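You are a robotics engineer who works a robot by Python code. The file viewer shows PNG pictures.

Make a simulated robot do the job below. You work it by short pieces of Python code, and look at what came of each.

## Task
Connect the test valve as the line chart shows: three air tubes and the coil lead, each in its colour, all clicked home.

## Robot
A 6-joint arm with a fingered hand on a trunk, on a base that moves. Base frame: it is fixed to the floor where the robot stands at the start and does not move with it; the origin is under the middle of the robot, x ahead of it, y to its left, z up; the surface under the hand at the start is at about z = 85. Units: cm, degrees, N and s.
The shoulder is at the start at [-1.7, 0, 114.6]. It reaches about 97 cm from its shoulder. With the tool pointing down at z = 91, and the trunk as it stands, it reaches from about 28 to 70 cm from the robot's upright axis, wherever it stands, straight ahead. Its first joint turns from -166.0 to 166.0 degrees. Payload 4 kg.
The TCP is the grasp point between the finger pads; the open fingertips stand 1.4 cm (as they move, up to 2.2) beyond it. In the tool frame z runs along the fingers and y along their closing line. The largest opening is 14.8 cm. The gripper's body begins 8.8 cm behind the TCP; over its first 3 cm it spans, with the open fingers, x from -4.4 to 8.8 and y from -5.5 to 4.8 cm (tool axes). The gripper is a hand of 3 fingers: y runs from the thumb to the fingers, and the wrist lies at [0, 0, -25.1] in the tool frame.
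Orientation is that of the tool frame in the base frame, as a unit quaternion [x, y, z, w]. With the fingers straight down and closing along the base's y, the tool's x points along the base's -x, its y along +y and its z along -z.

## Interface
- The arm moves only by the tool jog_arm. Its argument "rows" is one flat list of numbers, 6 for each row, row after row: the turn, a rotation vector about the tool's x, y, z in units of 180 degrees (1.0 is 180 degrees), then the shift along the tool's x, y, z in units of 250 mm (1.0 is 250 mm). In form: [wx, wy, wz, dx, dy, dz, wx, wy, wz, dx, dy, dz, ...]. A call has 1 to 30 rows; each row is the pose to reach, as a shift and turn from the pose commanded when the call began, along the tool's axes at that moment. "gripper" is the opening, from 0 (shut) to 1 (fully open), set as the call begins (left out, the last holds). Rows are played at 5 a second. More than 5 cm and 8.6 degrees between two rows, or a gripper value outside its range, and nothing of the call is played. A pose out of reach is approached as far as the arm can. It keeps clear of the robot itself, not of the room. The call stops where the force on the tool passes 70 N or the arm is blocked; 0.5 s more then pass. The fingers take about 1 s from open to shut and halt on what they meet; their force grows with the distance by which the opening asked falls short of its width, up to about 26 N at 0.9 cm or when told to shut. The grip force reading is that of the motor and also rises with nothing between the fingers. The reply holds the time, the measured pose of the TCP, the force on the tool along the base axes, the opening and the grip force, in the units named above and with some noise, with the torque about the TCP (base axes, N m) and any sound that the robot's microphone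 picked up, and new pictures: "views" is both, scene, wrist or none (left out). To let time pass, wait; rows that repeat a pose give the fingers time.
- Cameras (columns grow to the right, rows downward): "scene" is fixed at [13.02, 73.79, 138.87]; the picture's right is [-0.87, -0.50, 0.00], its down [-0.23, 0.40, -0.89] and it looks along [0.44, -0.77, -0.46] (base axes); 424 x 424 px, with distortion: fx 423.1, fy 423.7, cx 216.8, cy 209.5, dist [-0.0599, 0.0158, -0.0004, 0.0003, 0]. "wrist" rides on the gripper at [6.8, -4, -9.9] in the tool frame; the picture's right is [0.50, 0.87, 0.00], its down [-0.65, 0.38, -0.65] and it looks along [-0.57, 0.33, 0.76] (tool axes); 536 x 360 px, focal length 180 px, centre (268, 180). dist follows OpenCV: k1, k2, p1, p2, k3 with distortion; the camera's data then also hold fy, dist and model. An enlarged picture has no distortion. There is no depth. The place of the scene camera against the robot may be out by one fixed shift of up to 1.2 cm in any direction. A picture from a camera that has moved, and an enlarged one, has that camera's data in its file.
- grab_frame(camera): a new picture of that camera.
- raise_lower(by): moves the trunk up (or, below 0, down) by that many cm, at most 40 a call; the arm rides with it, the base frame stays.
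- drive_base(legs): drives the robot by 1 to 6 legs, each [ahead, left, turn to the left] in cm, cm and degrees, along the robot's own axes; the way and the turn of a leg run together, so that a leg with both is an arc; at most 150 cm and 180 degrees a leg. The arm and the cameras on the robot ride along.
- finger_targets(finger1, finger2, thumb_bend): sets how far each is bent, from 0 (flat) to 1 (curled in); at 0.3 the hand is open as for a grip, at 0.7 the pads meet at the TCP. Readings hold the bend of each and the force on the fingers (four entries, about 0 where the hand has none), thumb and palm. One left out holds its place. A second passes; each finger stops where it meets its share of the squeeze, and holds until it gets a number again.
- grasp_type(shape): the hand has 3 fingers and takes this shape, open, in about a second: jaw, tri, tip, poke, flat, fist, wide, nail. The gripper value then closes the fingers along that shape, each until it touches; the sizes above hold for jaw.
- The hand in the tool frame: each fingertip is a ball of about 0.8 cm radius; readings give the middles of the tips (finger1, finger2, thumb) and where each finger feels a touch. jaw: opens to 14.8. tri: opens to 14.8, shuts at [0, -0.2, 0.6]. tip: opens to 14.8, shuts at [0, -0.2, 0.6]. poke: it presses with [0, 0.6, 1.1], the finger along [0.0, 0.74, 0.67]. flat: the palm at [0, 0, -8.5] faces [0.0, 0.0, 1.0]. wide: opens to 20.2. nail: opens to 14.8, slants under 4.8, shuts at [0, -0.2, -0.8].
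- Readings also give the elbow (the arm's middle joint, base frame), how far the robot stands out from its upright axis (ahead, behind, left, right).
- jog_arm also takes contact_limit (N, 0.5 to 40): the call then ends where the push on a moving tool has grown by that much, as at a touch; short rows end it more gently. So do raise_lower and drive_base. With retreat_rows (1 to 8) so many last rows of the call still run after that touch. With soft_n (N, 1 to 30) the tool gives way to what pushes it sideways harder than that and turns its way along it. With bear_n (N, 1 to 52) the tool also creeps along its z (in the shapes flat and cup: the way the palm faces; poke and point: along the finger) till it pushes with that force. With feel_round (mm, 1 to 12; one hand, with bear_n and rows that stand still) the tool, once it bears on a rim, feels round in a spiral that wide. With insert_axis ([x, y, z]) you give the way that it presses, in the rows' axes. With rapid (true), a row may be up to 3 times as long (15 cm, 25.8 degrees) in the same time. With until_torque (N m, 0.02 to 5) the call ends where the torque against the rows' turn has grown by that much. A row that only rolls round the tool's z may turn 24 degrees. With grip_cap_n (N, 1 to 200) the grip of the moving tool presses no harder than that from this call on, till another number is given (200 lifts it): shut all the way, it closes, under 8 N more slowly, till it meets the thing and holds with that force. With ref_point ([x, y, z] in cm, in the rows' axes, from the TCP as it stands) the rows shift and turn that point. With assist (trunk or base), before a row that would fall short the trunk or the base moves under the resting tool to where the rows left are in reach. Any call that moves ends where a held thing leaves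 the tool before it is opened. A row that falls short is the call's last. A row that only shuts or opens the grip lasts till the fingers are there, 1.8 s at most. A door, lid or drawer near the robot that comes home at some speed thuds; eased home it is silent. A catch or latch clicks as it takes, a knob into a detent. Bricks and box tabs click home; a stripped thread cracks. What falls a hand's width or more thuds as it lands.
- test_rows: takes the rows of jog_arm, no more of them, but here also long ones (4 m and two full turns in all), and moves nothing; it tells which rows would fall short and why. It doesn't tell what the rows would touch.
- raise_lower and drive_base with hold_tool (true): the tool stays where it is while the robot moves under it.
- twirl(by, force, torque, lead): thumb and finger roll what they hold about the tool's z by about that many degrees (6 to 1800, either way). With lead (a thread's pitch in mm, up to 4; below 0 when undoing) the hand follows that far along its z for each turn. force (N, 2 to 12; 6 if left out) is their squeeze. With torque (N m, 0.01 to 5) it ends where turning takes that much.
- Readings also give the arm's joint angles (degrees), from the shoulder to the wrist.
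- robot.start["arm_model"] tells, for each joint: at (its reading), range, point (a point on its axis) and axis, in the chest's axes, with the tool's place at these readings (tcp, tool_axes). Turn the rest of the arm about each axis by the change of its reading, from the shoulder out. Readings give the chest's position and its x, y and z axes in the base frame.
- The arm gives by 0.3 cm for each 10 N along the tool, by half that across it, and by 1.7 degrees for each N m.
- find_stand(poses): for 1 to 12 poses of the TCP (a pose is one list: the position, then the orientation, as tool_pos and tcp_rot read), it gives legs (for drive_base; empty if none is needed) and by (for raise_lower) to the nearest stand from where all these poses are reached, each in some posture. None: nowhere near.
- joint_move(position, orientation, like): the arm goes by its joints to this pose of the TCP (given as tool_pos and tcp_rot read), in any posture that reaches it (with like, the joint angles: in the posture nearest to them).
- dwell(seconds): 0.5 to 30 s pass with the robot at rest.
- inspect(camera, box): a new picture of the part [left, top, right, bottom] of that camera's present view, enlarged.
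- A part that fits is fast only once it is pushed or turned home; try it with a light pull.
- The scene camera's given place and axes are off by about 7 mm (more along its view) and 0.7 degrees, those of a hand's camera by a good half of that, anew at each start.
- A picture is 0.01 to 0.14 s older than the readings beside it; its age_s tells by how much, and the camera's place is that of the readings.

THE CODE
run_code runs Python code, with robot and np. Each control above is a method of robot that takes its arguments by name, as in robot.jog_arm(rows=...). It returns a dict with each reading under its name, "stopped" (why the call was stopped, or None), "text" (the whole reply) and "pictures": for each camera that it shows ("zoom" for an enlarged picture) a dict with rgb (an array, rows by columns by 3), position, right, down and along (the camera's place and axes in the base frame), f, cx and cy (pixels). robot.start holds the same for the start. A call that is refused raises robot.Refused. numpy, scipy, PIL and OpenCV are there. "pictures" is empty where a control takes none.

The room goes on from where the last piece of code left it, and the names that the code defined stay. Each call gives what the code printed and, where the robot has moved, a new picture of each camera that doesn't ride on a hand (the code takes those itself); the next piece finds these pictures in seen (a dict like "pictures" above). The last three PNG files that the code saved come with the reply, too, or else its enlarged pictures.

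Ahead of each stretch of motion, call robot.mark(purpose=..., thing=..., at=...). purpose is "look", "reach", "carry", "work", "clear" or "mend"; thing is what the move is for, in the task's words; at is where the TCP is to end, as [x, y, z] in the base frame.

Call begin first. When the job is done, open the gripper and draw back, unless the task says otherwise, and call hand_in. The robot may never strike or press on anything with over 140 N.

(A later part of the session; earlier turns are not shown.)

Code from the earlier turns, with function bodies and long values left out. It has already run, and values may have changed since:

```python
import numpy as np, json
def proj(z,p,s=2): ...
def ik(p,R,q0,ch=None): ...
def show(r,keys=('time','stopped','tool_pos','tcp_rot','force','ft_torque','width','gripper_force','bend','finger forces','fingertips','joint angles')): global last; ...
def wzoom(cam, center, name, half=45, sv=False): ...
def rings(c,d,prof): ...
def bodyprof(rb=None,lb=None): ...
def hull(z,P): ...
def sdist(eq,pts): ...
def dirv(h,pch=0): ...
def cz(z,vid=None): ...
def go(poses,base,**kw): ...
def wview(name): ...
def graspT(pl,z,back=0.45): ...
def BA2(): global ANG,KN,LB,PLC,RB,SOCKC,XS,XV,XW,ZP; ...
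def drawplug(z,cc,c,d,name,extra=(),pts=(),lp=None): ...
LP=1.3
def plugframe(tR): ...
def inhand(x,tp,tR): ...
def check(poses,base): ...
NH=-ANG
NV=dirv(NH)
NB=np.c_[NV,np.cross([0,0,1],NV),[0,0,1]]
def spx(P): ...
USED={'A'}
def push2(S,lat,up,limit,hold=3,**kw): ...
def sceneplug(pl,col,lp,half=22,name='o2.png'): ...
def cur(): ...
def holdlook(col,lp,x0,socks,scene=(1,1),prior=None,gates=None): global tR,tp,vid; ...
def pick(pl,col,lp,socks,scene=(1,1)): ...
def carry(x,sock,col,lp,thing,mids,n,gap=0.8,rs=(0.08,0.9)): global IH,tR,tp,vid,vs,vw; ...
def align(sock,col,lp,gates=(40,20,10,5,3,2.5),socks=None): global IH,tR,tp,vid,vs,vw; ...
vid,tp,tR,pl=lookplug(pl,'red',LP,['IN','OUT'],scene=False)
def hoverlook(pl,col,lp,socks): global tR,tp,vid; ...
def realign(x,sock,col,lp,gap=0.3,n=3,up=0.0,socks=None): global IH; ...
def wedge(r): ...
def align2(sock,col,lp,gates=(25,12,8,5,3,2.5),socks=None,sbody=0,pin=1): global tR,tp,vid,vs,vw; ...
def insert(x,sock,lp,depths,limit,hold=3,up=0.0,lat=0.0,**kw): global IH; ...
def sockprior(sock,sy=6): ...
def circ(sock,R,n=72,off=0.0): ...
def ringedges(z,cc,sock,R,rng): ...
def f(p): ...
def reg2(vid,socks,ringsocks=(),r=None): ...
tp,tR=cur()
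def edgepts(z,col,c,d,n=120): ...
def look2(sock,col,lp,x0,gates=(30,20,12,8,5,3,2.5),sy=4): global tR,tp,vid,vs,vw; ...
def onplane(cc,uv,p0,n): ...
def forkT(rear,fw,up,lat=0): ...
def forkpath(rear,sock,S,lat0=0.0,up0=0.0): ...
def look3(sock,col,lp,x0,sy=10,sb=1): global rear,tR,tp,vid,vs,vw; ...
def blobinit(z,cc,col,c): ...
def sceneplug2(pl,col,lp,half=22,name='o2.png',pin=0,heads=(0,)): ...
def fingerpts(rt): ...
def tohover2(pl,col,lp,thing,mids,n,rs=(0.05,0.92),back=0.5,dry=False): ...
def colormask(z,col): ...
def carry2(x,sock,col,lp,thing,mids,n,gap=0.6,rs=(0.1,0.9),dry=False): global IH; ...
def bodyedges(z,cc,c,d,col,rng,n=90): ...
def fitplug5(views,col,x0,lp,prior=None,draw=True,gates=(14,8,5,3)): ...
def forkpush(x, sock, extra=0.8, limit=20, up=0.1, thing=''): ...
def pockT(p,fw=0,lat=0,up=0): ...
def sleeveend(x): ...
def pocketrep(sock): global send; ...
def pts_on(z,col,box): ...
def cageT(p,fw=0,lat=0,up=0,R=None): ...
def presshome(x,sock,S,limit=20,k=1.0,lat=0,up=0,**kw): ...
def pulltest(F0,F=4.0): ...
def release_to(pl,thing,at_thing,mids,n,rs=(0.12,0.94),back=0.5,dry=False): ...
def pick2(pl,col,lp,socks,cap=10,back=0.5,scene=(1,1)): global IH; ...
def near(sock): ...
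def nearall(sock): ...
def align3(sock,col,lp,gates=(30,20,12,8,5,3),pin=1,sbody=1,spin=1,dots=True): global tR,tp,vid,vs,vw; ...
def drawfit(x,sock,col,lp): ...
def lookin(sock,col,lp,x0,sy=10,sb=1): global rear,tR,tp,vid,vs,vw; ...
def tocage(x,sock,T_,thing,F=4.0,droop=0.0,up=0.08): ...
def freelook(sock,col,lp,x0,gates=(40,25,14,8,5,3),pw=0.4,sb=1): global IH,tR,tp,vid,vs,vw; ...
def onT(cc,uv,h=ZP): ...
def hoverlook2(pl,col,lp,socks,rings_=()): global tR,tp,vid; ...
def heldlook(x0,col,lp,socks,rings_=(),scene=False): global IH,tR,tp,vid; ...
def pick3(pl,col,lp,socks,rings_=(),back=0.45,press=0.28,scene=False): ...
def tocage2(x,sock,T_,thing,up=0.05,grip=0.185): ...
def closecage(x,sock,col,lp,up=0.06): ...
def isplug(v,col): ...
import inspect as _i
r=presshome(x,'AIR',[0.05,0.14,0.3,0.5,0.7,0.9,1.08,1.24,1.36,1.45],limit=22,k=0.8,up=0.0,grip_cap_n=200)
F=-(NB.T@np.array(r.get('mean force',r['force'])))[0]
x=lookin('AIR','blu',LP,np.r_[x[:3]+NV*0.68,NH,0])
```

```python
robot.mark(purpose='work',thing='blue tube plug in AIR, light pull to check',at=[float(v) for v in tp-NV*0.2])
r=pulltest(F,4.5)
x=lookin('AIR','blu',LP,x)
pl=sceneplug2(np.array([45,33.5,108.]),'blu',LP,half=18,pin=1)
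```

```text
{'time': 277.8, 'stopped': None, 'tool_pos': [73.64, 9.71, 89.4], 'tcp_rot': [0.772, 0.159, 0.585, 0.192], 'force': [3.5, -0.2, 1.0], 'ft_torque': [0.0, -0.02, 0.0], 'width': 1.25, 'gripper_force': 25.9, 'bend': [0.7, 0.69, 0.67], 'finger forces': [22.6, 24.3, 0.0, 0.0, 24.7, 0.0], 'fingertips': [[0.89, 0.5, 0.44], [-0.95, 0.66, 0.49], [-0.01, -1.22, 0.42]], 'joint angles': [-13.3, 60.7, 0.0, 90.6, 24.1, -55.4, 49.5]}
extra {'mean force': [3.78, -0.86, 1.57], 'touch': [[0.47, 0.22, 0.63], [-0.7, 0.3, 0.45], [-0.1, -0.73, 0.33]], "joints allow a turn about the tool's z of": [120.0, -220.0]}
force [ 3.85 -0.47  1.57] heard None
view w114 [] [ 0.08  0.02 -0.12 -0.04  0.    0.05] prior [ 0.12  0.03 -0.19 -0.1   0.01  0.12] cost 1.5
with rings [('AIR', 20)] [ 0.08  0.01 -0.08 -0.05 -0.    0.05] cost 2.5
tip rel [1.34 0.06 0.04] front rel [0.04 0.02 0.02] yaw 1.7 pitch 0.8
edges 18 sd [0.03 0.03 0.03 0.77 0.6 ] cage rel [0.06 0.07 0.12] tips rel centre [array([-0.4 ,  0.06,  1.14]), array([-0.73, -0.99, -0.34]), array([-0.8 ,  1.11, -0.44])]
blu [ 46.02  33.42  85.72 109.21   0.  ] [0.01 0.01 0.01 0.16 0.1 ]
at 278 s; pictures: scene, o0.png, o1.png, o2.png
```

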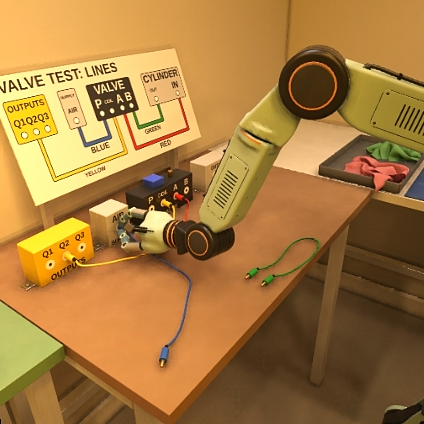

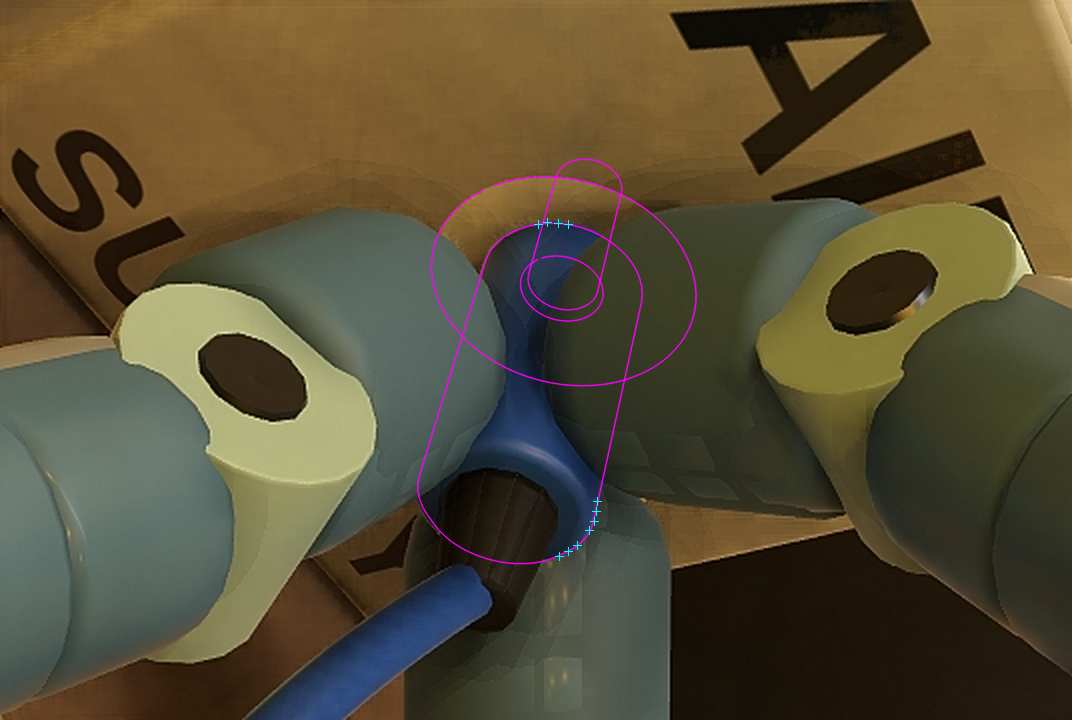

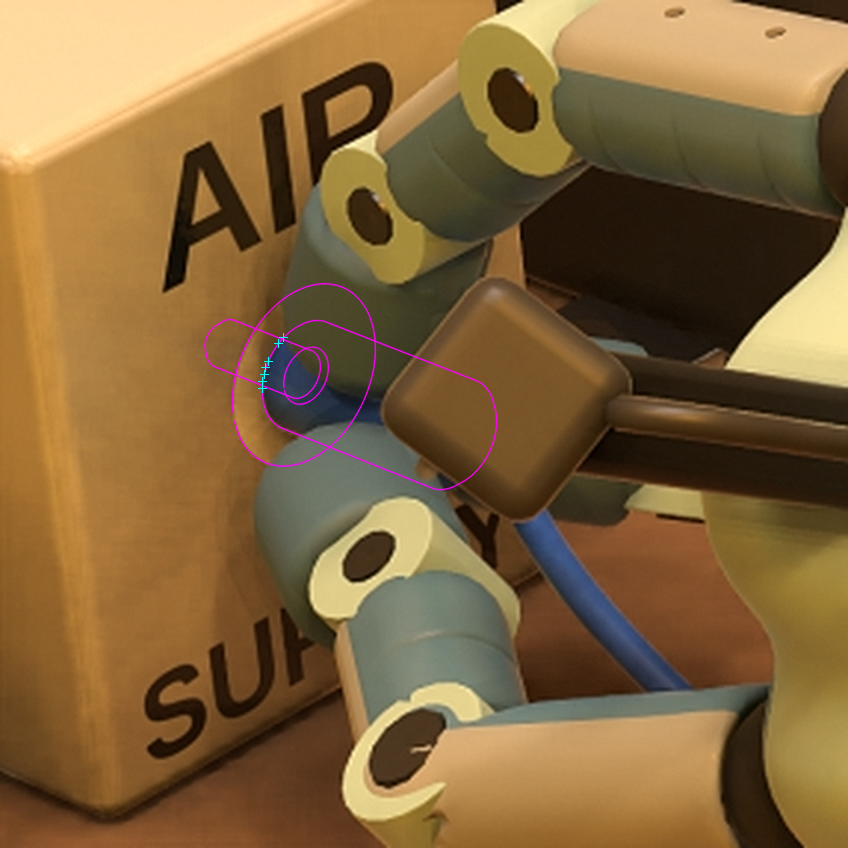

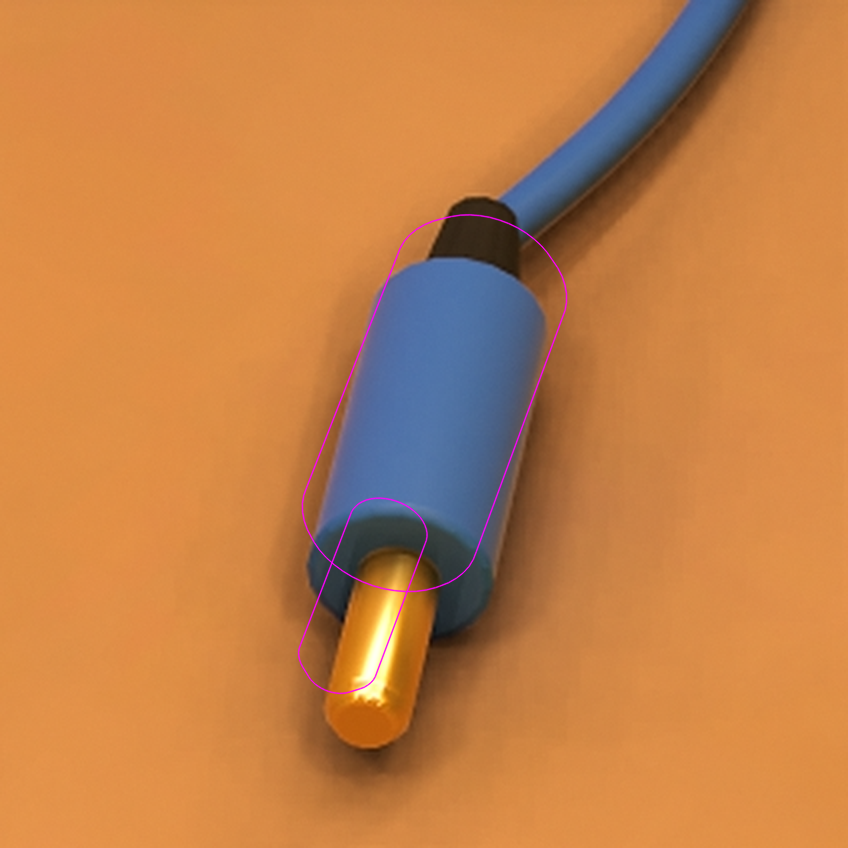

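```python
c=np.r_[pl[:2]+dirv(110)[:2]*0.5,ZP]
zs=wzoom('scene',spx(c),'t',half=20);cc=cz(zs)
x2,sd=fitplug5([(zs,cc,1,1)],'blu',np.r_[c,114,0],LP,prior=lambda x:np.array([(x[2]-ZP)/0.01,x[4]/0.1]),draw=False,gates=(30,16,8,5,3))
drawplug(zs,cc,x2[:3],dirv(x2[3],x2[4]),'o2.png',lp=LP);print(x2,sd)
```

```text
[ 45.81  33.79  85.72 114.99  -0.06] [0.01 0.01 0.01 0.1  0.09]
at 278 s; pictures: o2.png
```

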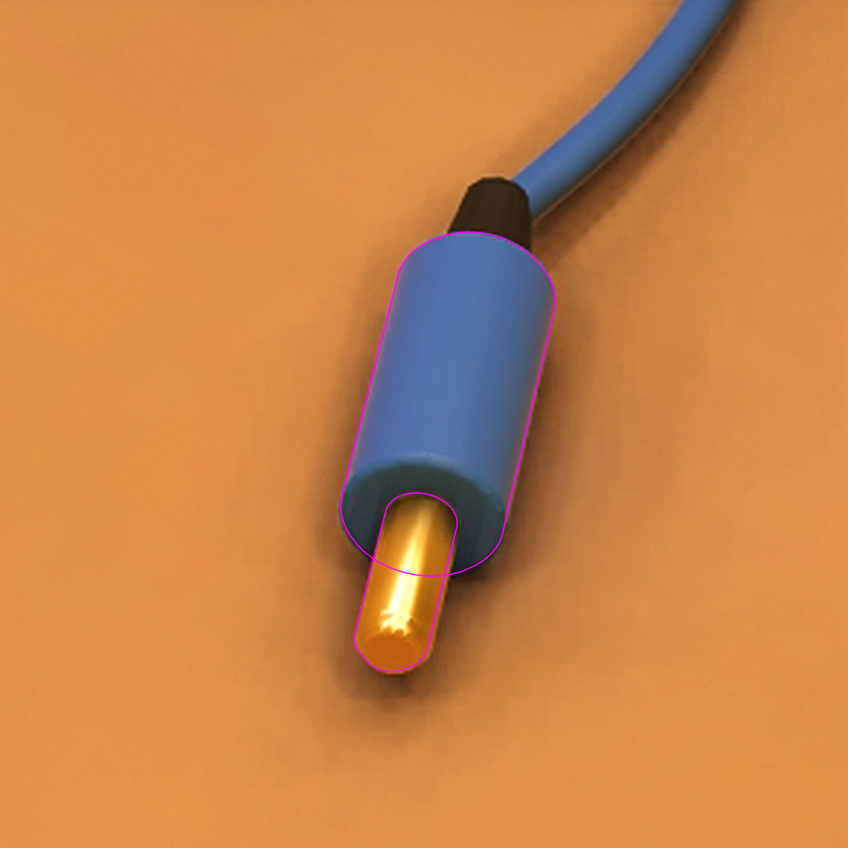

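```python
pl=np.array([x2[0],x2[1],x2[3]])
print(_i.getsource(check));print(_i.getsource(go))
release_to(pl,'blue tube, second plug','blue tube plug in AIR',[(-7,0.5,6),(0,-3,10)],26,rs=(0.02,0.96),back=0.5,dry=True)
```

```text
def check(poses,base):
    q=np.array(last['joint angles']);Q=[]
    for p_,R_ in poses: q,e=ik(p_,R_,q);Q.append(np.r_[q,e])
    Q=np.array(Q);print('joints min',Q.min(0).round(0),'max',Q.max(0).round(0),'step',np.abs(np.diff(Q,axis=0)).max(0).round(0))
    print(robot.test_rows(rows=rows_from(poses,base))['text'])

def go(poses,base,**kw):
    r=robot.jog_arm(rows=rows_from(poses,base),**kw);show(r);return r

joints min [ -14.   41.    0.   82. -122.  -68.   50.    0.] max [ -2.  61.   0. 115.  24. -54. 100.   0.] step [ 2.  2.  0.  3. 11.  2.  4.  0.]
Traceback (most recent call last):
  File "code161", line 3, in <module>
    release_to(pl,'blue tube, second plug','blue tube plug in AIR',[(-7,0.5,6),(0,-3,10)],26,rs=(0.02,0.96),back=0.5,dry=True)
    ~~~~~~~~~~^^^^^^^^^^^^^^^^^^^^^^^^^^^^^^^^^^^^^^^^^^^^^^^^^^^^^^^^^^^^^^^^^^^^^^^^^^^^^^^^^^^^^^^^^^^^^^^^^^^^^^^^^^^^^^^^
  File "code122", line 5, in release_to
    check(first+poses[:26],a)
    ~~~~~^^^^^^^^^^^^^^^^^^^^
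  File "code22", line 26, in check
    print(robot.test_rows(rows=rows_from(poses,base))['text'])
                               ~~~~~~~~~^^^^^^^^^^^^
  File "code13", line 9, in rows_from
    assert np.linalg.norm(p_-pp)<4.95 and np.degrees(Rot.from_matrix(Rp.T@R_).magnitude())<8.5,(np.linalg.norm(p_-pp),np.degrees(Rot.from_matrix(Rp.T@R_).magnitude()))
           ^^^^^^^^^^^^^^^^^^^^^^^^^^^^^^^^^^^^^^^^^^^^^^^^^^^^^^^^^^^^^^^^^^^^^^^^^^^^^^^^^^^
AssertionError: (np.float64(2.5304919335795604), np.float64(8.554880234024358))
at 278 s; pictures: none, as the robot has not moved
```

```python
release_to(pl,'blue tube, second plug','blue tube plug in AIR',[(-7,0.5,6),(0,-3,10)],28,rs=(0.02,0.97),back=0.5,dry=True)
T=graspT(pl,ZP+2.3,back=0.5);q,e=ik(T[0],T[1],np.array([-2,41,0,115,-122,-60,100.]));print(q,e)
```

```text
joints min [ -14.   41.    0.   82. -121.  -67.   50.    0.] max [ -2.  61.   0. 115.  24. -54. 100.   0.] step [ 2.  2.  0.  3. 10.  1.  4.  0.]
every row is in reach
fingertips at the last pose, as now bent (base frame): [[45.7, 33.8, 90.4], [46.9, 33.5, 89.1], [45.1, 32.5, 89.1]]
path [[71.0, 10.0, 91.0], [69.0, 11.0, 92.0], [66.0, 13.0, 93.0], [62.0, 16.0, 95.0], [57.0, 20.0, 96.0], [52.0, 25.0, 95.0], [48.0, 29.0, 94.0], [47.0, 32.0, 92.0], [46.0, 33.0, 90.0]] max step 2.351083518448422
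[ -14.45   55.93    0.     81.77 -121.    -67.03   99.51] 3.63138259157319e-14
at 278 s; pictures: scene
```

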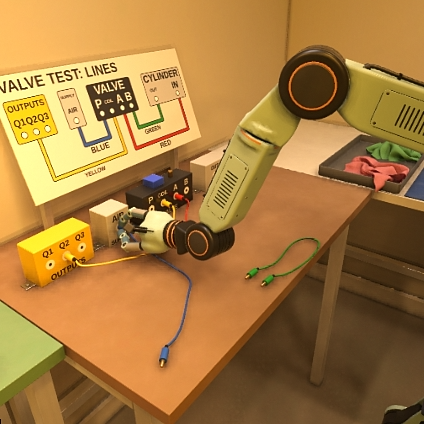

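```python
r=release_to(pl,'blue tube, second plug','blue tube plug in AIR',[(-7,0.5,6),(0,-3,10)],28,rs=(0.02,0.97),back=0.5)
pl=hoverlook2(pl,'blu',LP,[],[])
```

```text
joints min [ -14.   41.    0.   82. -121.  -67.   50.    0.] max [ -2.  61.   0. 115.  24. -54. 100.   0.] step [ 2.  2.  0.  3. 10.  1.  4.  0.]
every row is in reach
fingertips at the last pose, as now bent (base frame): [[45.7, 33.8, 90.4], [46.9, 33.5, 89.1], [45.1, 32.5, 89.1]]
path [[71.0, 10.0, 91.0], [69.0, 11.0, 92.0], [66.0, 13.0, 93.0], [62.0, 16.0, 95.0], [57.0, 20.0, 96.0], [52.0, 25.0, 95.0], [48.0, 29.0, 94.0], [47.0, 32.0, 92.0], [46.0, 33.0, 90.0]] max step 2.351083518448422
{'time': 279.7, 'stopped': None, 'tool_pos': [71.75, 9.84, 90.04], 'tcp_rot': [0.773, 0.158, 0.584, 0.193], 'force': [1.2, 0.1, -0.9], 'ft_torque': [-0.01, -0.02, 0.01], 'width': 2.01, 'gripper_force': 0.0, 'bend': [0.66, 0.66, 0.64], 'finger forces': [0.0, 0.0, 0.1, 0.0, 0.0, 0.0], 'fingertips': [[1.38, 0.77, 0.5], [-1.4, 0.98, 0.43], [0.02, -1.7, 0.55]], 'joint angles': [-13.9, 58.6, 0.0, 95.2, 24.2, -57.8, 50.4]}
extra {"joints allow a turn about the tool's z of": [120.0, -220.0]}
{'time': 285.8, 'stopped': None, 'tool_pos': [45.96, 33.3, 88.89], 'tcp_rot': [0.271, 0.845, 0.338, -0.314], 'force': [-0.2, 0.3, -0.1], 'ft_torque': [0.01, 0.04, 0.01], 'width': 1.85, 'gripper_force': 0.0, 'bend': [0.65, 0.65, 0.65], 'finger forces': [0.0, 0.0, 0.0, 0.0, 0.0, 0.0], 'fingertips': [[1.5, 0.87, 0.56], [-1.51, 0.89, 0.63], [0.06, -1.82, 0.58]], 'joint angles': [-14.4, 55.8, 0.0, 81.9, -121.0, -67.0, 100.1]}
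extra {"joints allow a turn about the tool's z of": [70.0, -270.0]}
view w115 [] [ 0.    0.04 -0.12 -0.03  0.03 -0.01] prior [ 0.01  0.06 -0.19 -0.06  0.07 -0.02] cost 0.9
plug [ 45.75  33.72  85.72 115.52  -0.  ] [0.   0.01 0.01 0.15 0.1 ]
pinch rel [-0.41  0.01  2.3 ] tips [array([-0.49, -1.51,  2.15]), array([-0.48,  1.62,  2.21])]
at 286 s; pictures: scene, o0.png
```

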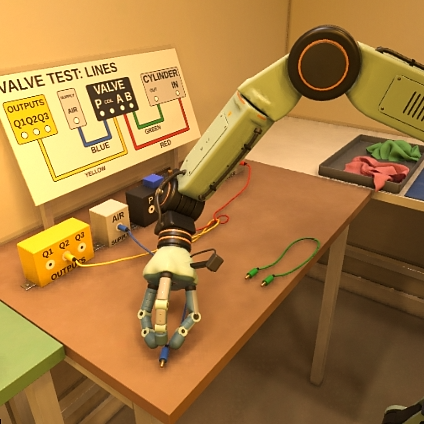

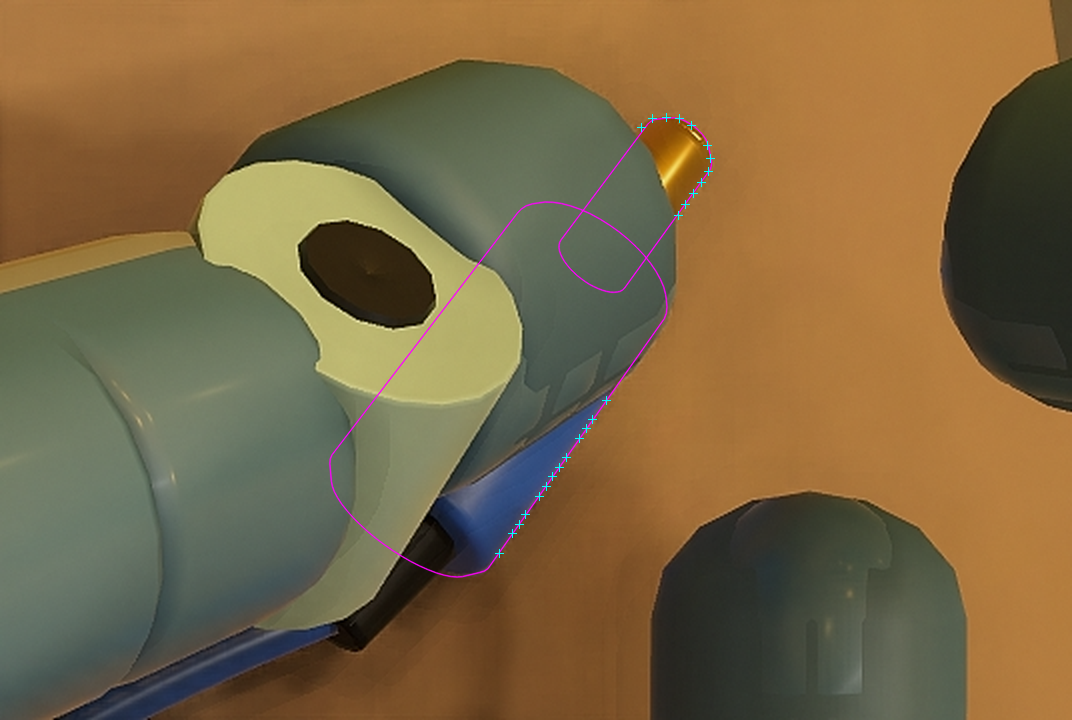

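```python
x=pick3(pl,'blu',LP,[],[],back=0.5,scene=True)
```

```text
{'time': 287.7, 'stopped': None, 'tool_pos': [46.04, 33.19, 86.88], 'tcp_rot': [0.262, 0.847, 0.339, -0.314], 'force': [-1.3, -0.1, 4.8], 'ft_torque': [-0.01, 0.07, 0.01], 'width': 1.9, 'gripper_force': 0.1, 'bend': [0.65, 0.65, 0.65], 'finger forces': [0.0, 0.6, 0.0, 0.0, 4.1, 0.0], 'fingertips': [[1.5, 0.87, 0.56], [-1.51, 0.89, 0.63], [0.01, -1.64, 0.51]], 'joint angles': [-14.3, 58.8, 0.0, 79.9, -121.1, -67.1, 98.4]}
extra {'touch': [None, [-2.22, 0.79, 1.05], [-0.43, -1.8, 1.37]], "joints allow a turn about the tool's z of": [70.0, -270.0]}
{'time': 288.4, 'stopped': None, 'tool_pos': [45.95, 33.18, 86.69], 'tcp_rot': [0.262, 0.847, 0.339, -0.314], 'force': [0.2, -1.2, 1.9], 'ft_torque': [0.02, 0.02, 0.02], 'width': 1.34, 'gripper_force': 8.2, 'bend': [0.69, 0.67, 0.66], 'finger forces': [0.0, 2.6, 0.0, 0.0, 5.1, 0.1], 'fingertips': [[1.04, 0.53, 0.51], [-1.21, 0.79, 0.66], [-0.05, -1.47, 0.43]], 'joint angles': [-14.3, 58.8, 0.0, 80.0, -121.1, -67.0, 98.3]}
extra {'mean force': [-0.93, -0.34, 4.35], 'touch': [None, [-0.99, 0.2, 0.63], [-0.4, -1.29, 1.07]], "joints allow a turn about the tool's z of": [70.0, -270.0]}
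(24.5, 2.55)
{'time': 289.4, 'stopped': None, 'tool_pos': [45.89, 33.15, 86.63], 'tcp_rot': [0.262, 0.847, 0.339, -0.314], 'force': [-0.2, -0.1, 0.0], 'ft_torque': [-0.02, 0.01, 0.0], 'width': 0.85, 'gripper_force': 6.3, 'bend': [0.66, 0.68, 0.66], 'finger forces': [0.1, 5.6, 0.0, 0.0, 7.1, 0.0], 'fingertips': [[1.22, 0.64, 0.64], [-1.11, 0.95, 0.48], [-0.03, -1.3, 0.49]], 'joint angles': [-14.3, 58.8, 0.0, 80.0, -121.1, -66.9, 98.2]}
extra {'mean force': [-0.3, -0.52, 1.37], 'touch': [None, [-0.9, 0.29, 0.55], [-0.44, -0.92, 0.69]]}
(19.1, 2.5)
view w116 [] [-0.04  0.01 -0.15 -0.01  0.05 -0.01] prior [-0.06  0.02 -0.23 -0.03  0.12 -0.02] cost 1.4
plug [ 45.74  33.91  85.67 118.73   3.85] sd [0.   0.01 0.01 0.23 0.38]
in hand: centre [ 0.77 -0.18 -1.04] yaw 3.1 pitch 3.8 tips rel [array([0.55, 0.23, 1.8 ]), array([-0.65, -1.2 ,  0.37]), array([-0.75,  1.29,  0.2 ])]
at 289 s; pictures: scene, o0.png, o1.png
```

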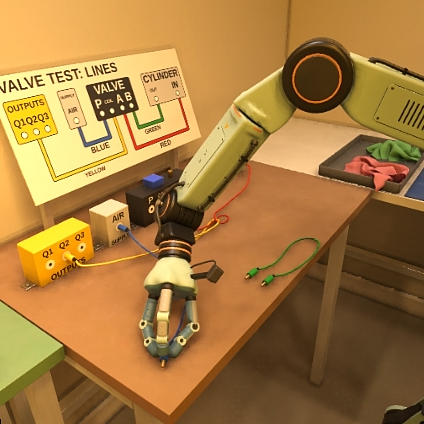

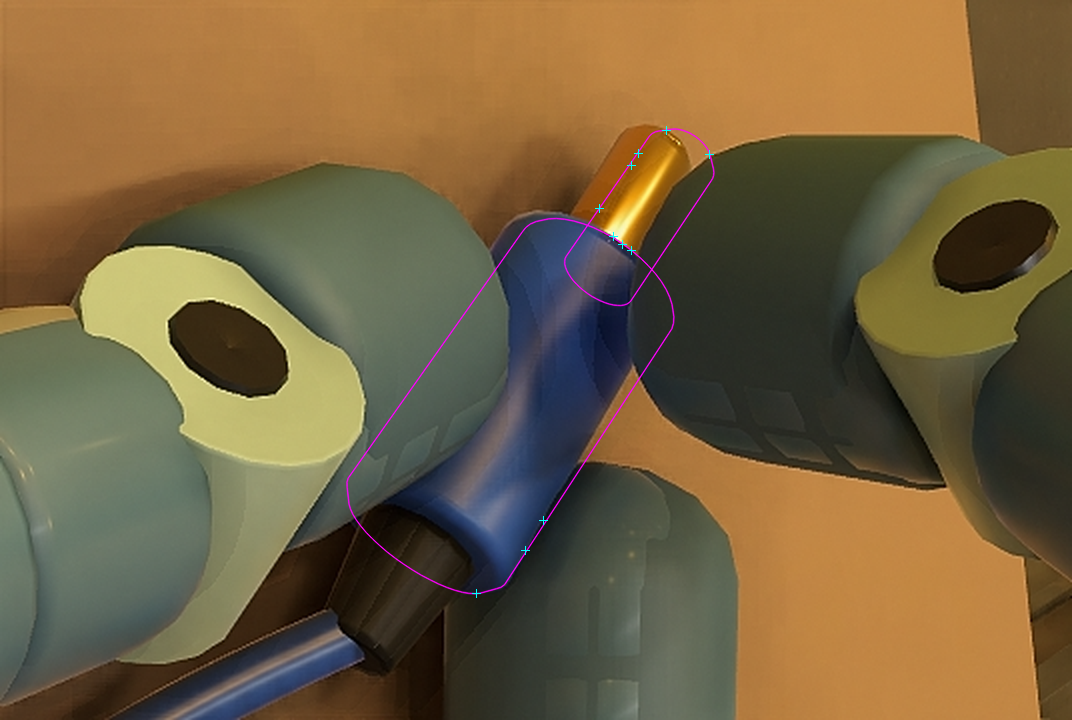

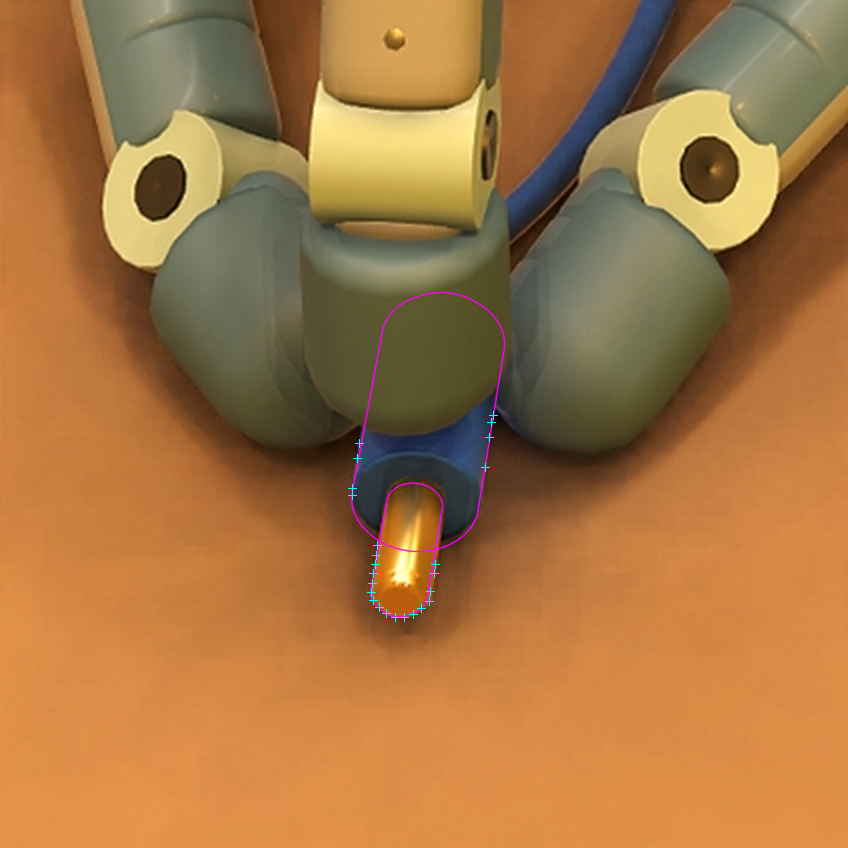

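```python
w=wview(vid+'b') if False else None
z=wzoom('wrist',proj(cz(wview('tmp'),vid),x[:3]+dirv(x[3],x[4])*0.5,1),vid+'p',half=50)
x0=np.r_[x[:3]+dirv(x[3]+90)*0.0+dirv(x[3]-90)*0.1,117,1.5]
x1,sd=fitplug5([(z,cz(z,vid),1,1)],'blu',x0,LP,prior=lambda x:np.r_[(x[:2]-x0[:2])/0.2,(x[2]-x0[2])/0.04,(x[3]-x0[3])/4,(x[4]-1.5)/2],gates=(30,20,12,8,5,3))
B=plugframe(tR);print(x1,sd,B.T@(x1[:3]-tp))
carry2(x1,'P','blu',LP,'blue tube, second plug to P',[(0.5,-1,9),(-10,1.5,2.5)],29,gap=0.5,rs=(0.04,0.94),dry=True)
```

```text
[ 45.75  33.92  85.68 115.35   3.59] [0.02 0.04 0.04 0.48 0.67] [ 0.77 -0.19 -1.03]
joints min [ -14.   38.    0.   80. -122.  -68.   51.    0.] max [  2.  58.   0. 114.  15. -21.  99.   0.] step [2. 2. 0. 3. 9. 3. 5. 0.]
every row is in reach
fingertips at the last pose, as now bent (base frame): [[72.5, -1.0, 91.0], [71.2, -2.2, 89.6], [71.3, 0.3, 89.5]]
path [[46.0, 32.9, 87.7], [46.4, 32.2, 88.8], [47.1, 30.7, 90.1], [48.4, 28.2, 91.3], [50.2, 24.9, 92.1], [52.5, 20.8, 92.7], [55.2, 16.3, 92.8], [58.1, 11.9, 92.7], [61.0, 7.8, 92.4], [63.7, 4.5, 92.0], [66.1, 2.1, 91.5], [68.1, 0.5, 91.1], [69.6, -0.4, 90.7], [70.6, -0.8, 90.4]] max step 2.6601015827730916
at 289 s; pictures: scene, o0.png
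```

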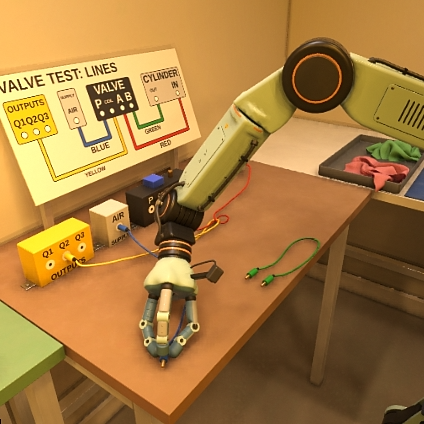

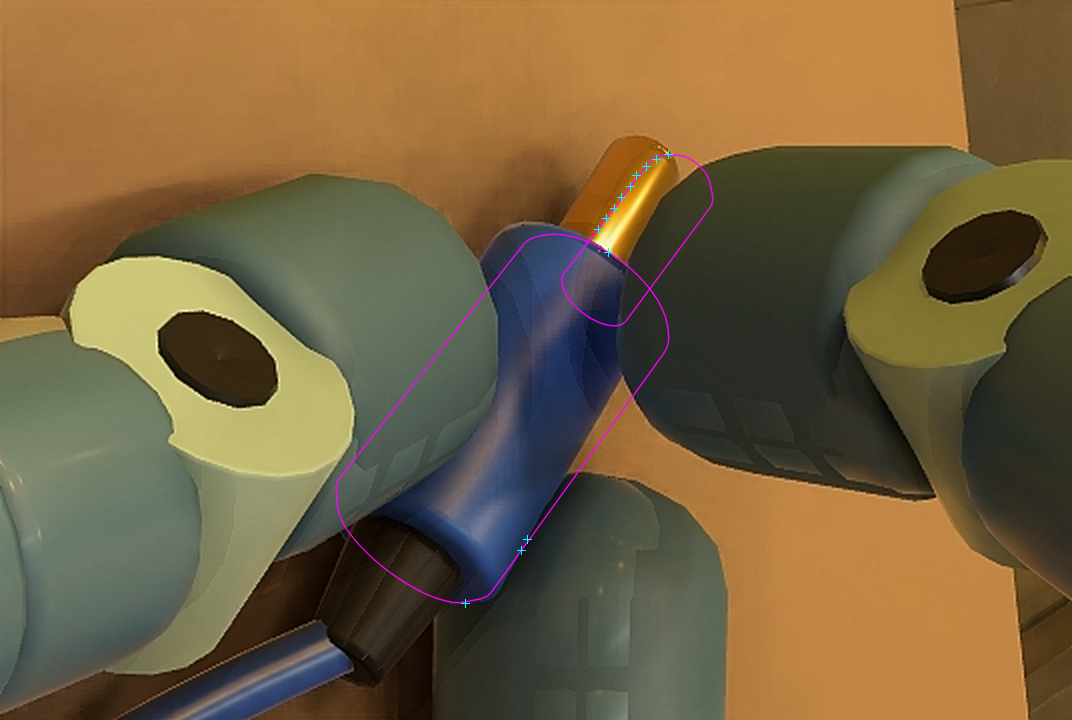

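```python
cc=cz(z,vid)
def score(x,views,col):
    n=0
    for zz,c_,_,_ in views:
        q=bodyedges(zz,c_,x[:3],dirv(x[3],x[4]),col,3)
        if len(q): n+=(np.abs(sdist(hull(c_,rings(x[:3],dirv(x[3],x[4]),bodyprof()))[1],q))<1.5).sum()
    return n
res=[]
for dl in (0.0,0.08,0.16):
  for h in (118,122):
    x0=np.r_[x[:2]+dirv(x[3]+90)[:2]*dl,85.72,h,1.0]
    x1,sd=fitplug5([(z,cc,1,1)],'blu',x0,LP,prior=lambda x:np.r_[(x[:2]-x0[:2])/0.2,(x[2]-x0[2])/0.04,(x[3]-x0[3])/4,(x[4]-1.5)/2],gates=(16,12,8,5,3),draw=False)
    res.append((score(x1,[(z,cc,1,1)],'blu'),x1));print(res[-1],B.T@(x1[:3]-tp))
x1=max(res,key=lambda t:t[0])[1]
drawplug(z,cc,x1[:3],dirv(x1[3],x1[4]),'o0.png',lp=LP)
```

```text
(np.int64(7), array([ 45.71,  33.85,  85.73, 116.06,   0.89])) [ 0.72 -0.13 -0.99]
(np.int64(13), array([ 45.66,  33.77,  85.75, 119.07,  -0.77])) [ 0.68 -0.05 -0.96]
(np.int64(14), array([ 45.66,  33.78,  85.74, 119.  ,  -0.81])) [ 0.68 -0.05 -0.97]
(np.int64(17), array([ 45.66,  33.78,  85.75, 118.99,  -0.84])) [ 0.68 -0.05 -0.97]
(np.int64(18), array([ 45.66,  33.78,  85.75, 118.93,  -0.95])) [ 0.68 -0.05 -0.96]
(np.int64(18), array([ 45.66,  33.78,  85.75, 119.01,  -0.83])) [ 0.68 -0.05 -0.96]
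at 289 s; pictures: o0.png
```

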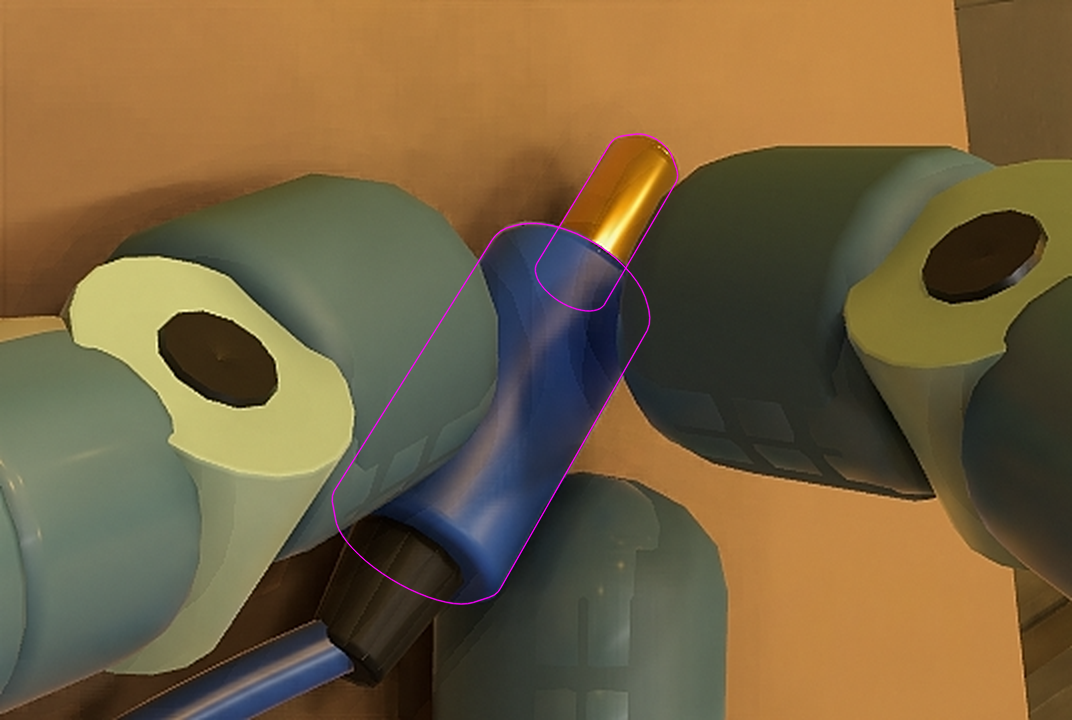

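```python
x=x1
r=carry2(x,'P','blu',LP,'blue tube, second plug to P',[(0.5,-1,9),(-10,1.5,2.5)],29,gap=0.5,rs=(0.04,0.94))
x=align3('P','blu',LP)
```

```text
joints min [ -14.   39.    0.   80. -122.  -68.   49.    0.] max [  2.  58.   0. 116.  21. -29.  99.   0.] step [ 2.  2.  0.  3. 10.  2.  4.  0.]
every row is in reach
fingertips at the last pose, as now bent (base frame): [[72.5, -1.2, 91.0], [71.2, -2.3, 89.5], [71.4, 0.1, 89.3]]
path [[46.0, 32.9, 87.7], [46.4, 32.2, 88.8], [47.1, 30.7, 90.1], [48.4, 28.2, 91.2], [50.2, 24.8, 92.1], [52.5, 20.7, 92.6], [55.2, 16.3, 92.8], [58.1, 11.8, 92.7], [61.0, 7.8, 92.3], [63.7, 4.4, 91.9], [66.2, 2.0, 91.4], [68.1, 0.4, 90.9], [69.6, -0.5, 90.6], [70.6, -0.9, 90.3]] max step 2.6646897464932224
{'time': 295.6, 'stopped': None, 'tool_pos': [71.18, -0.97, 90.05], 'tcp_rot': [0.869, 0.161, 0.442, 0.156], 'force': [-0.8, 0.4, 0.2], 'ft_torque': [-0.01, 0.02, 0.0], 'width': 0.84, 'gripper_force': 5.3, 'bend': [0.66, 0.68, 0.66], 'finger forces': [0.0, 5.1, 0.1, 0.0, 5.5, 0.0], 'fingertips': [[1.22, 0.64, 0.64], [-1.02, 0.79, 0.51], [-0.03, -1.3, 0.49]], 'joint angles': [-2.4, 49.0, 0.0, 96.8, 20.2, -28.8, 48.4]}
extra {'touch': [None, [-0.83, 0.3, 0.54], [-0.38, -0.89, 0.65]], "joints allow a turn about the tool's z of": [120.0, -220.0]}
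wedge (13.4, 2.31)
view w117 [] [ 0.01  0.01 -0.14  0.02  0.    0.01] prior [ 0.02  0.02 -0.23  0.06  0.01  0.02] cost 1.1
with rings [('P', 44)] [ 0.03  0.   -0.07  0.01  0.    0.01] cost 2.9
predicted: tip rel [-0.36  0.1  -0.01] front rel [-1.66  0.1  -0.  ] yaw 0.1 pitch -0.1
tip rel [-0.31  0.02  0.01] front rel [-1.61  0.05 -0.03] yaw -1.3 pitch 1.9
[0.01 0.02 0.01 0.19 0.23]
in hand [ 0.74 -0.06 -1.03] was [ 0.68 -0.05 -0.96]
at 296 s; pictures: scene, o0.png, o1.png
```

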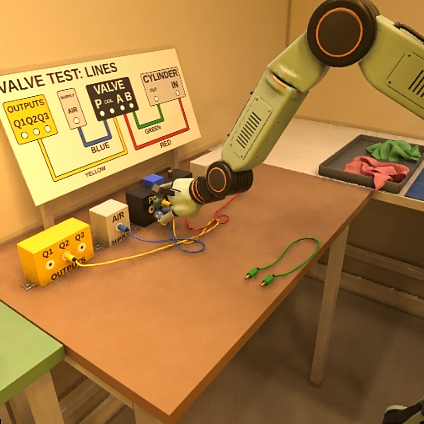

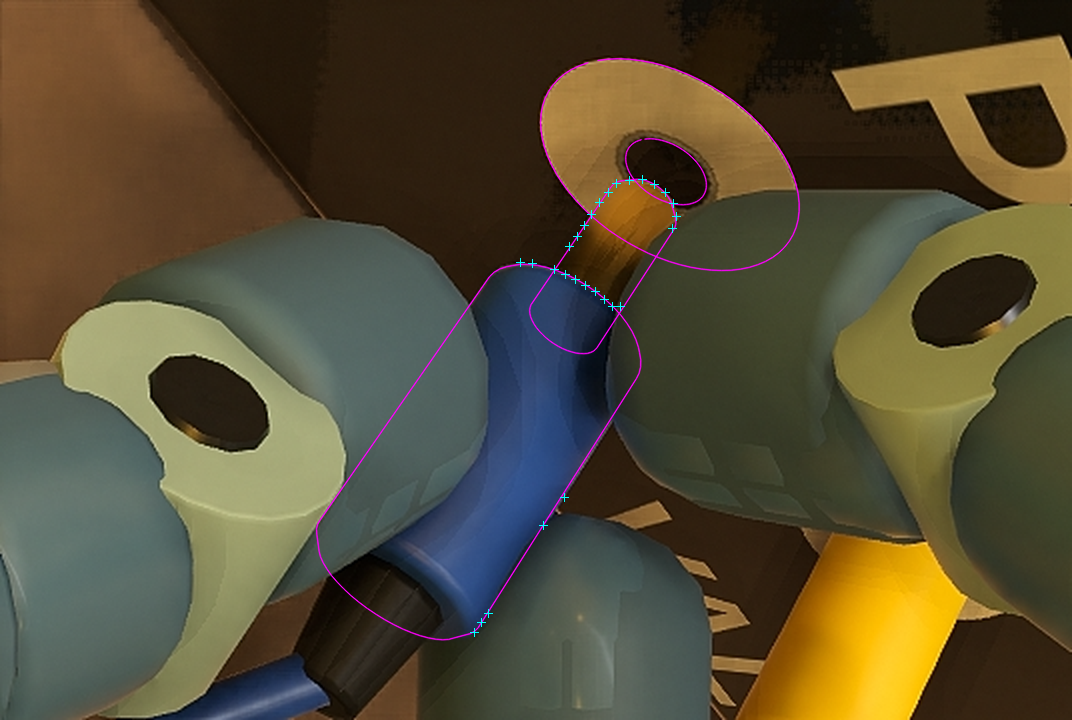

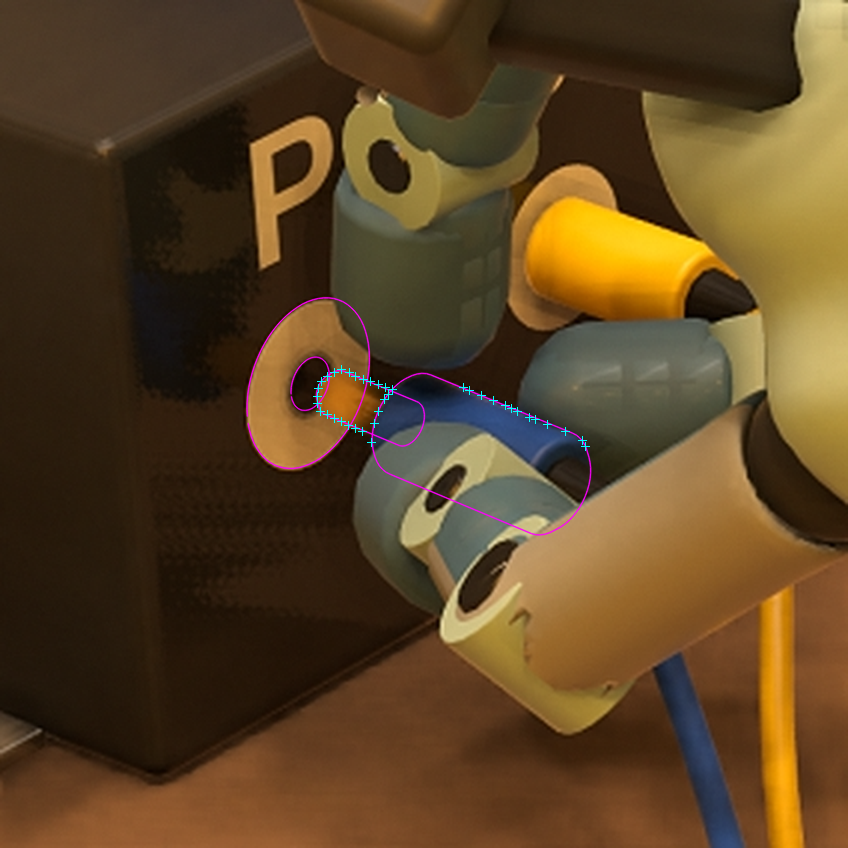

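```python
USED.add('P')
robot.mark(purpose='work',thing='blue tube plug into P',at=[float(v) for v in tp+NV*0.9])
r=insert(x,'P',LP,[-0.22,-0.1,0.02,0.13,0.24],limit=3.5,hold=1,grip_cap_n=14)
r=robot.finger_targets(finger1=0.693,finger2=0.75,thumb_bend=0.75);show(r);print(wedge(r))
x=align3('P','blu',LP,pin=0)
```

```text
{'time': 297.0, 'stopped': None, 'tool_pos': [71.66, -1.13, 90.15], 'tcp_rot': [0.874, 0.169, 0.432, 0.146], 'force': [-0.6, 0.9, 0.0], 'ft_torque': [0.03, 0.0, -0.05], 'width': 0.84, 'gripper_force': 5.0, 'bend': [0.66, 0.68, 0.66], 'finger forces': [0.0, 5.0, 0.0, 0.0, 5.2, 0.0], 'fingertips': [[1.22, 0.64, 0.64], [-1.02, 0.79, 0.51], [-0.03, -1.3, 0.49]], 'joint angles': [-1.8, 48.8, 0.0, 95.1, 18.7, -25.2, 48.7]}
extra {'touch': [None, [-0.94, 0.29, 0.6], [-0.44, -0.78, 0.5]], "joints allow a turn about the tool's z of": [120.0, -220.0]}
force (socket axes) [-0.69  0.83  0.  ] heard None wedge (14.9, 2.31)
{'time': 297.9, 'stopped': None, 'tool_pos': [71.65, -1.15, 90.17], 'tcp_rot': [0.874, 0.17, 0.432, 0.146], 'force': [-1.3, 3.5, -0.7], 'ft_torque': [0.04, 0.04, 0.06], 'width': 0.36, 'gripper_force': 6.4, 'bend': [0.69, 0.68, 0.69], 'finger forces': [0.1, 5.6, 0.0, 0.0, 7.6, 0.0], 'fingertips': [[0.77, 0.57, 0.55], [-1.03, 0.86, 0.5], [-0.03, -1.25, 0.65]], 'joint angles': [-1.7, 48.8, 0.0, 95.1, 18.3, -25.1, 48.9]}
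extra {'mean force': [-1.14, 1.0, 0.05], 'touch': [None, [-0.87, 0.39, 0.59], [-0.26, -0.67, 0.7]]}
(5.3, 2.34)
view w118 [] [-0.04 -0.   -0.16 -0.02 -0.01 -0.01] prior [-0.06 -0.   -0.25 -0.05 -0.02 -0.02] cost 1.3
with rings [('P', 42)] [-0.01  0.03 -0.1  -0.02 -0.    0.01] cost 2.7
predicted: tip rel [0.19 0.01 0.03] front rel [-1.11  0.02  0.03] yaw -0.2 pitch 0.2
tip rel [ 0.29 -0.01  0.02] front rel [-1.01 -0.05 -0.01] yaw 1.6 pitch 1.1
[0.02 0.02 0.02 0.62 0.81]
in hand [ 0.85 -0.16 -1.08] was [ 0.74 -0.06 -1.03]
at 298 s; pictures: scene, o0.png, o1.png
```

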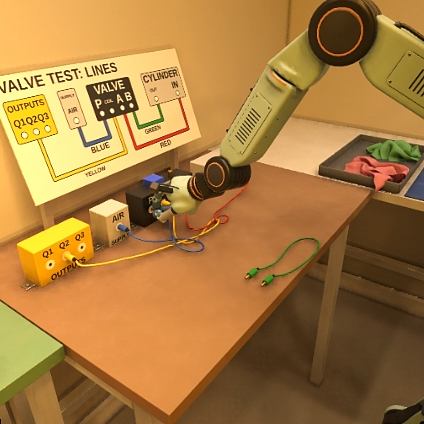

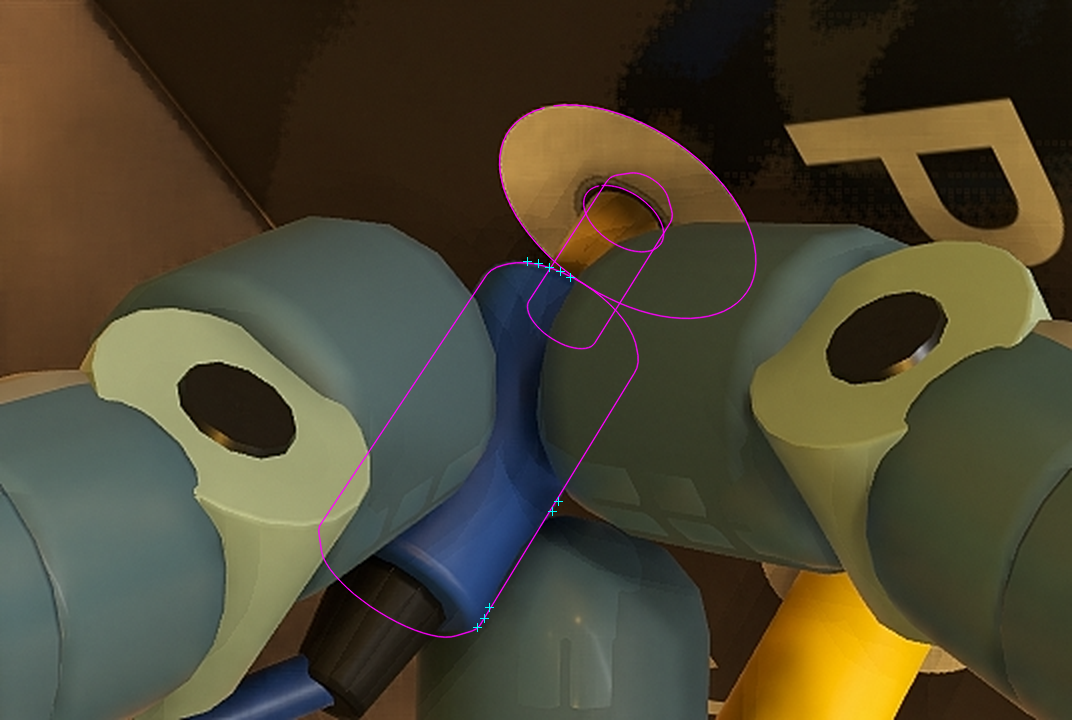

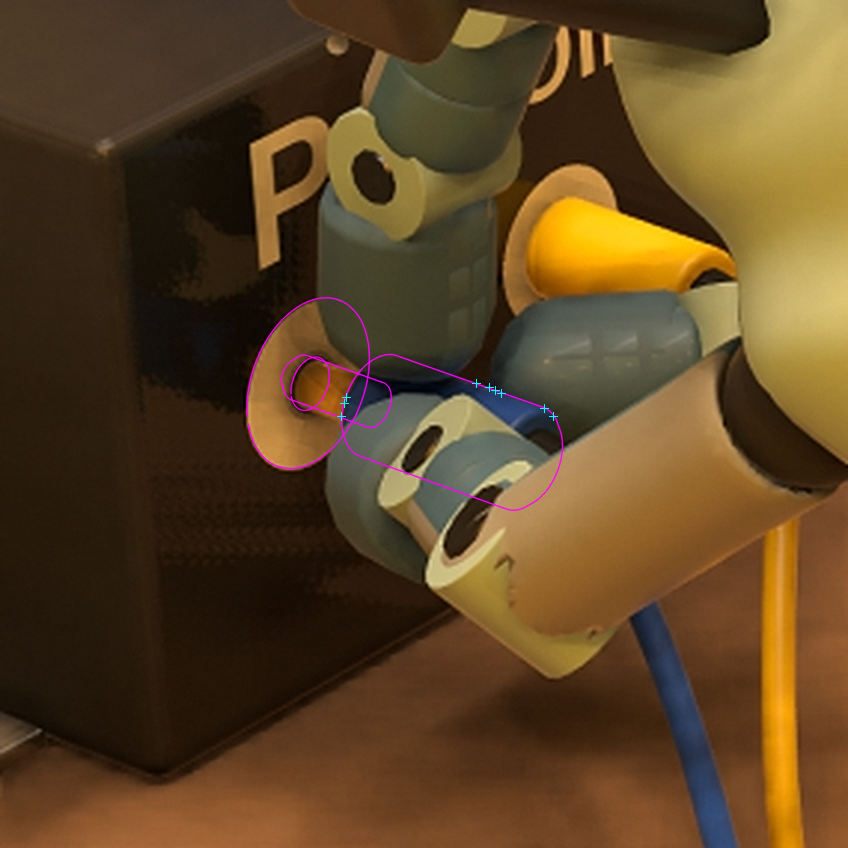

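```python
IH=inhand(x,tp,tR)
r=push2([0.07,0.15,0.23,0.31,0.39,0.46],0.09,0.0,limit=6,hold=2);print(wedge(r))
x=lookin('P','blu',LP,IH)
```

```text
{'time': 299.7, 'stopped': None, 'tool_pos': [72.12, -1.12, 90.38], 'tcp_rot': [0.874, 0.17, 0.431, 0.146], 'force': [-3.7, 2.0, 0.5], 'ft_torque': [0.02, 0.04, 0.05], 'width': 0.35, 'gripper_force': 6.3, 'bend': [0.69, 0.68, 0.69], 'finger forces': [0.0, 6.1, 0.1, 0.0, 7.5, 0.0], 'fingertips': [[0.77, 0.57, 0.55], [-1.03, 0.86, 0.5], [-0.03, -1.25, 0.65]], 'joint angles': [-1.7, 49.1, 0.0, 94.1, 19.1, -24.4, 48.2]}
extra {'mean force': [-3.91, 1.17, 0.34], 'touch': [None, [-0.96, 0.43, 0.67], [-0.35, -0.64, 0.64]], "joints allow a turn about the tool's z of": [120.0, -220.0]}
force (socket axes) [-4.01  0.77  0.34]
[]
(12.6, 2.34)
view w119 [] [-0.    0.   -0.08  0.01 -0.03 -0.01] prior [-0.01  0.   -0.13  0.02 -0.07 -0.01] cost 0.4
with rings [('P', 32), ('COIL', 48)] [ 0.01  0.04 -0.12  0.03 -0.02  0.02] cost 15.5
tip rel [ 0.66 -0.03  0.01] front rel [-0.64 -0.02  0.02] yaw -0.5 pitch -0.6
edges 26 sd [0.02 0.02 0.01 0.64 0.77] cage rel [0.27 0.18 0.74] tips rel centre [array([0.24, 0.05, 1.54]), array([-0.67, -1.06,  0.42]), array([-0.58,  1.26,  0.19])]
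at 300 s; pictures: scene, o0.png, o1.png
```

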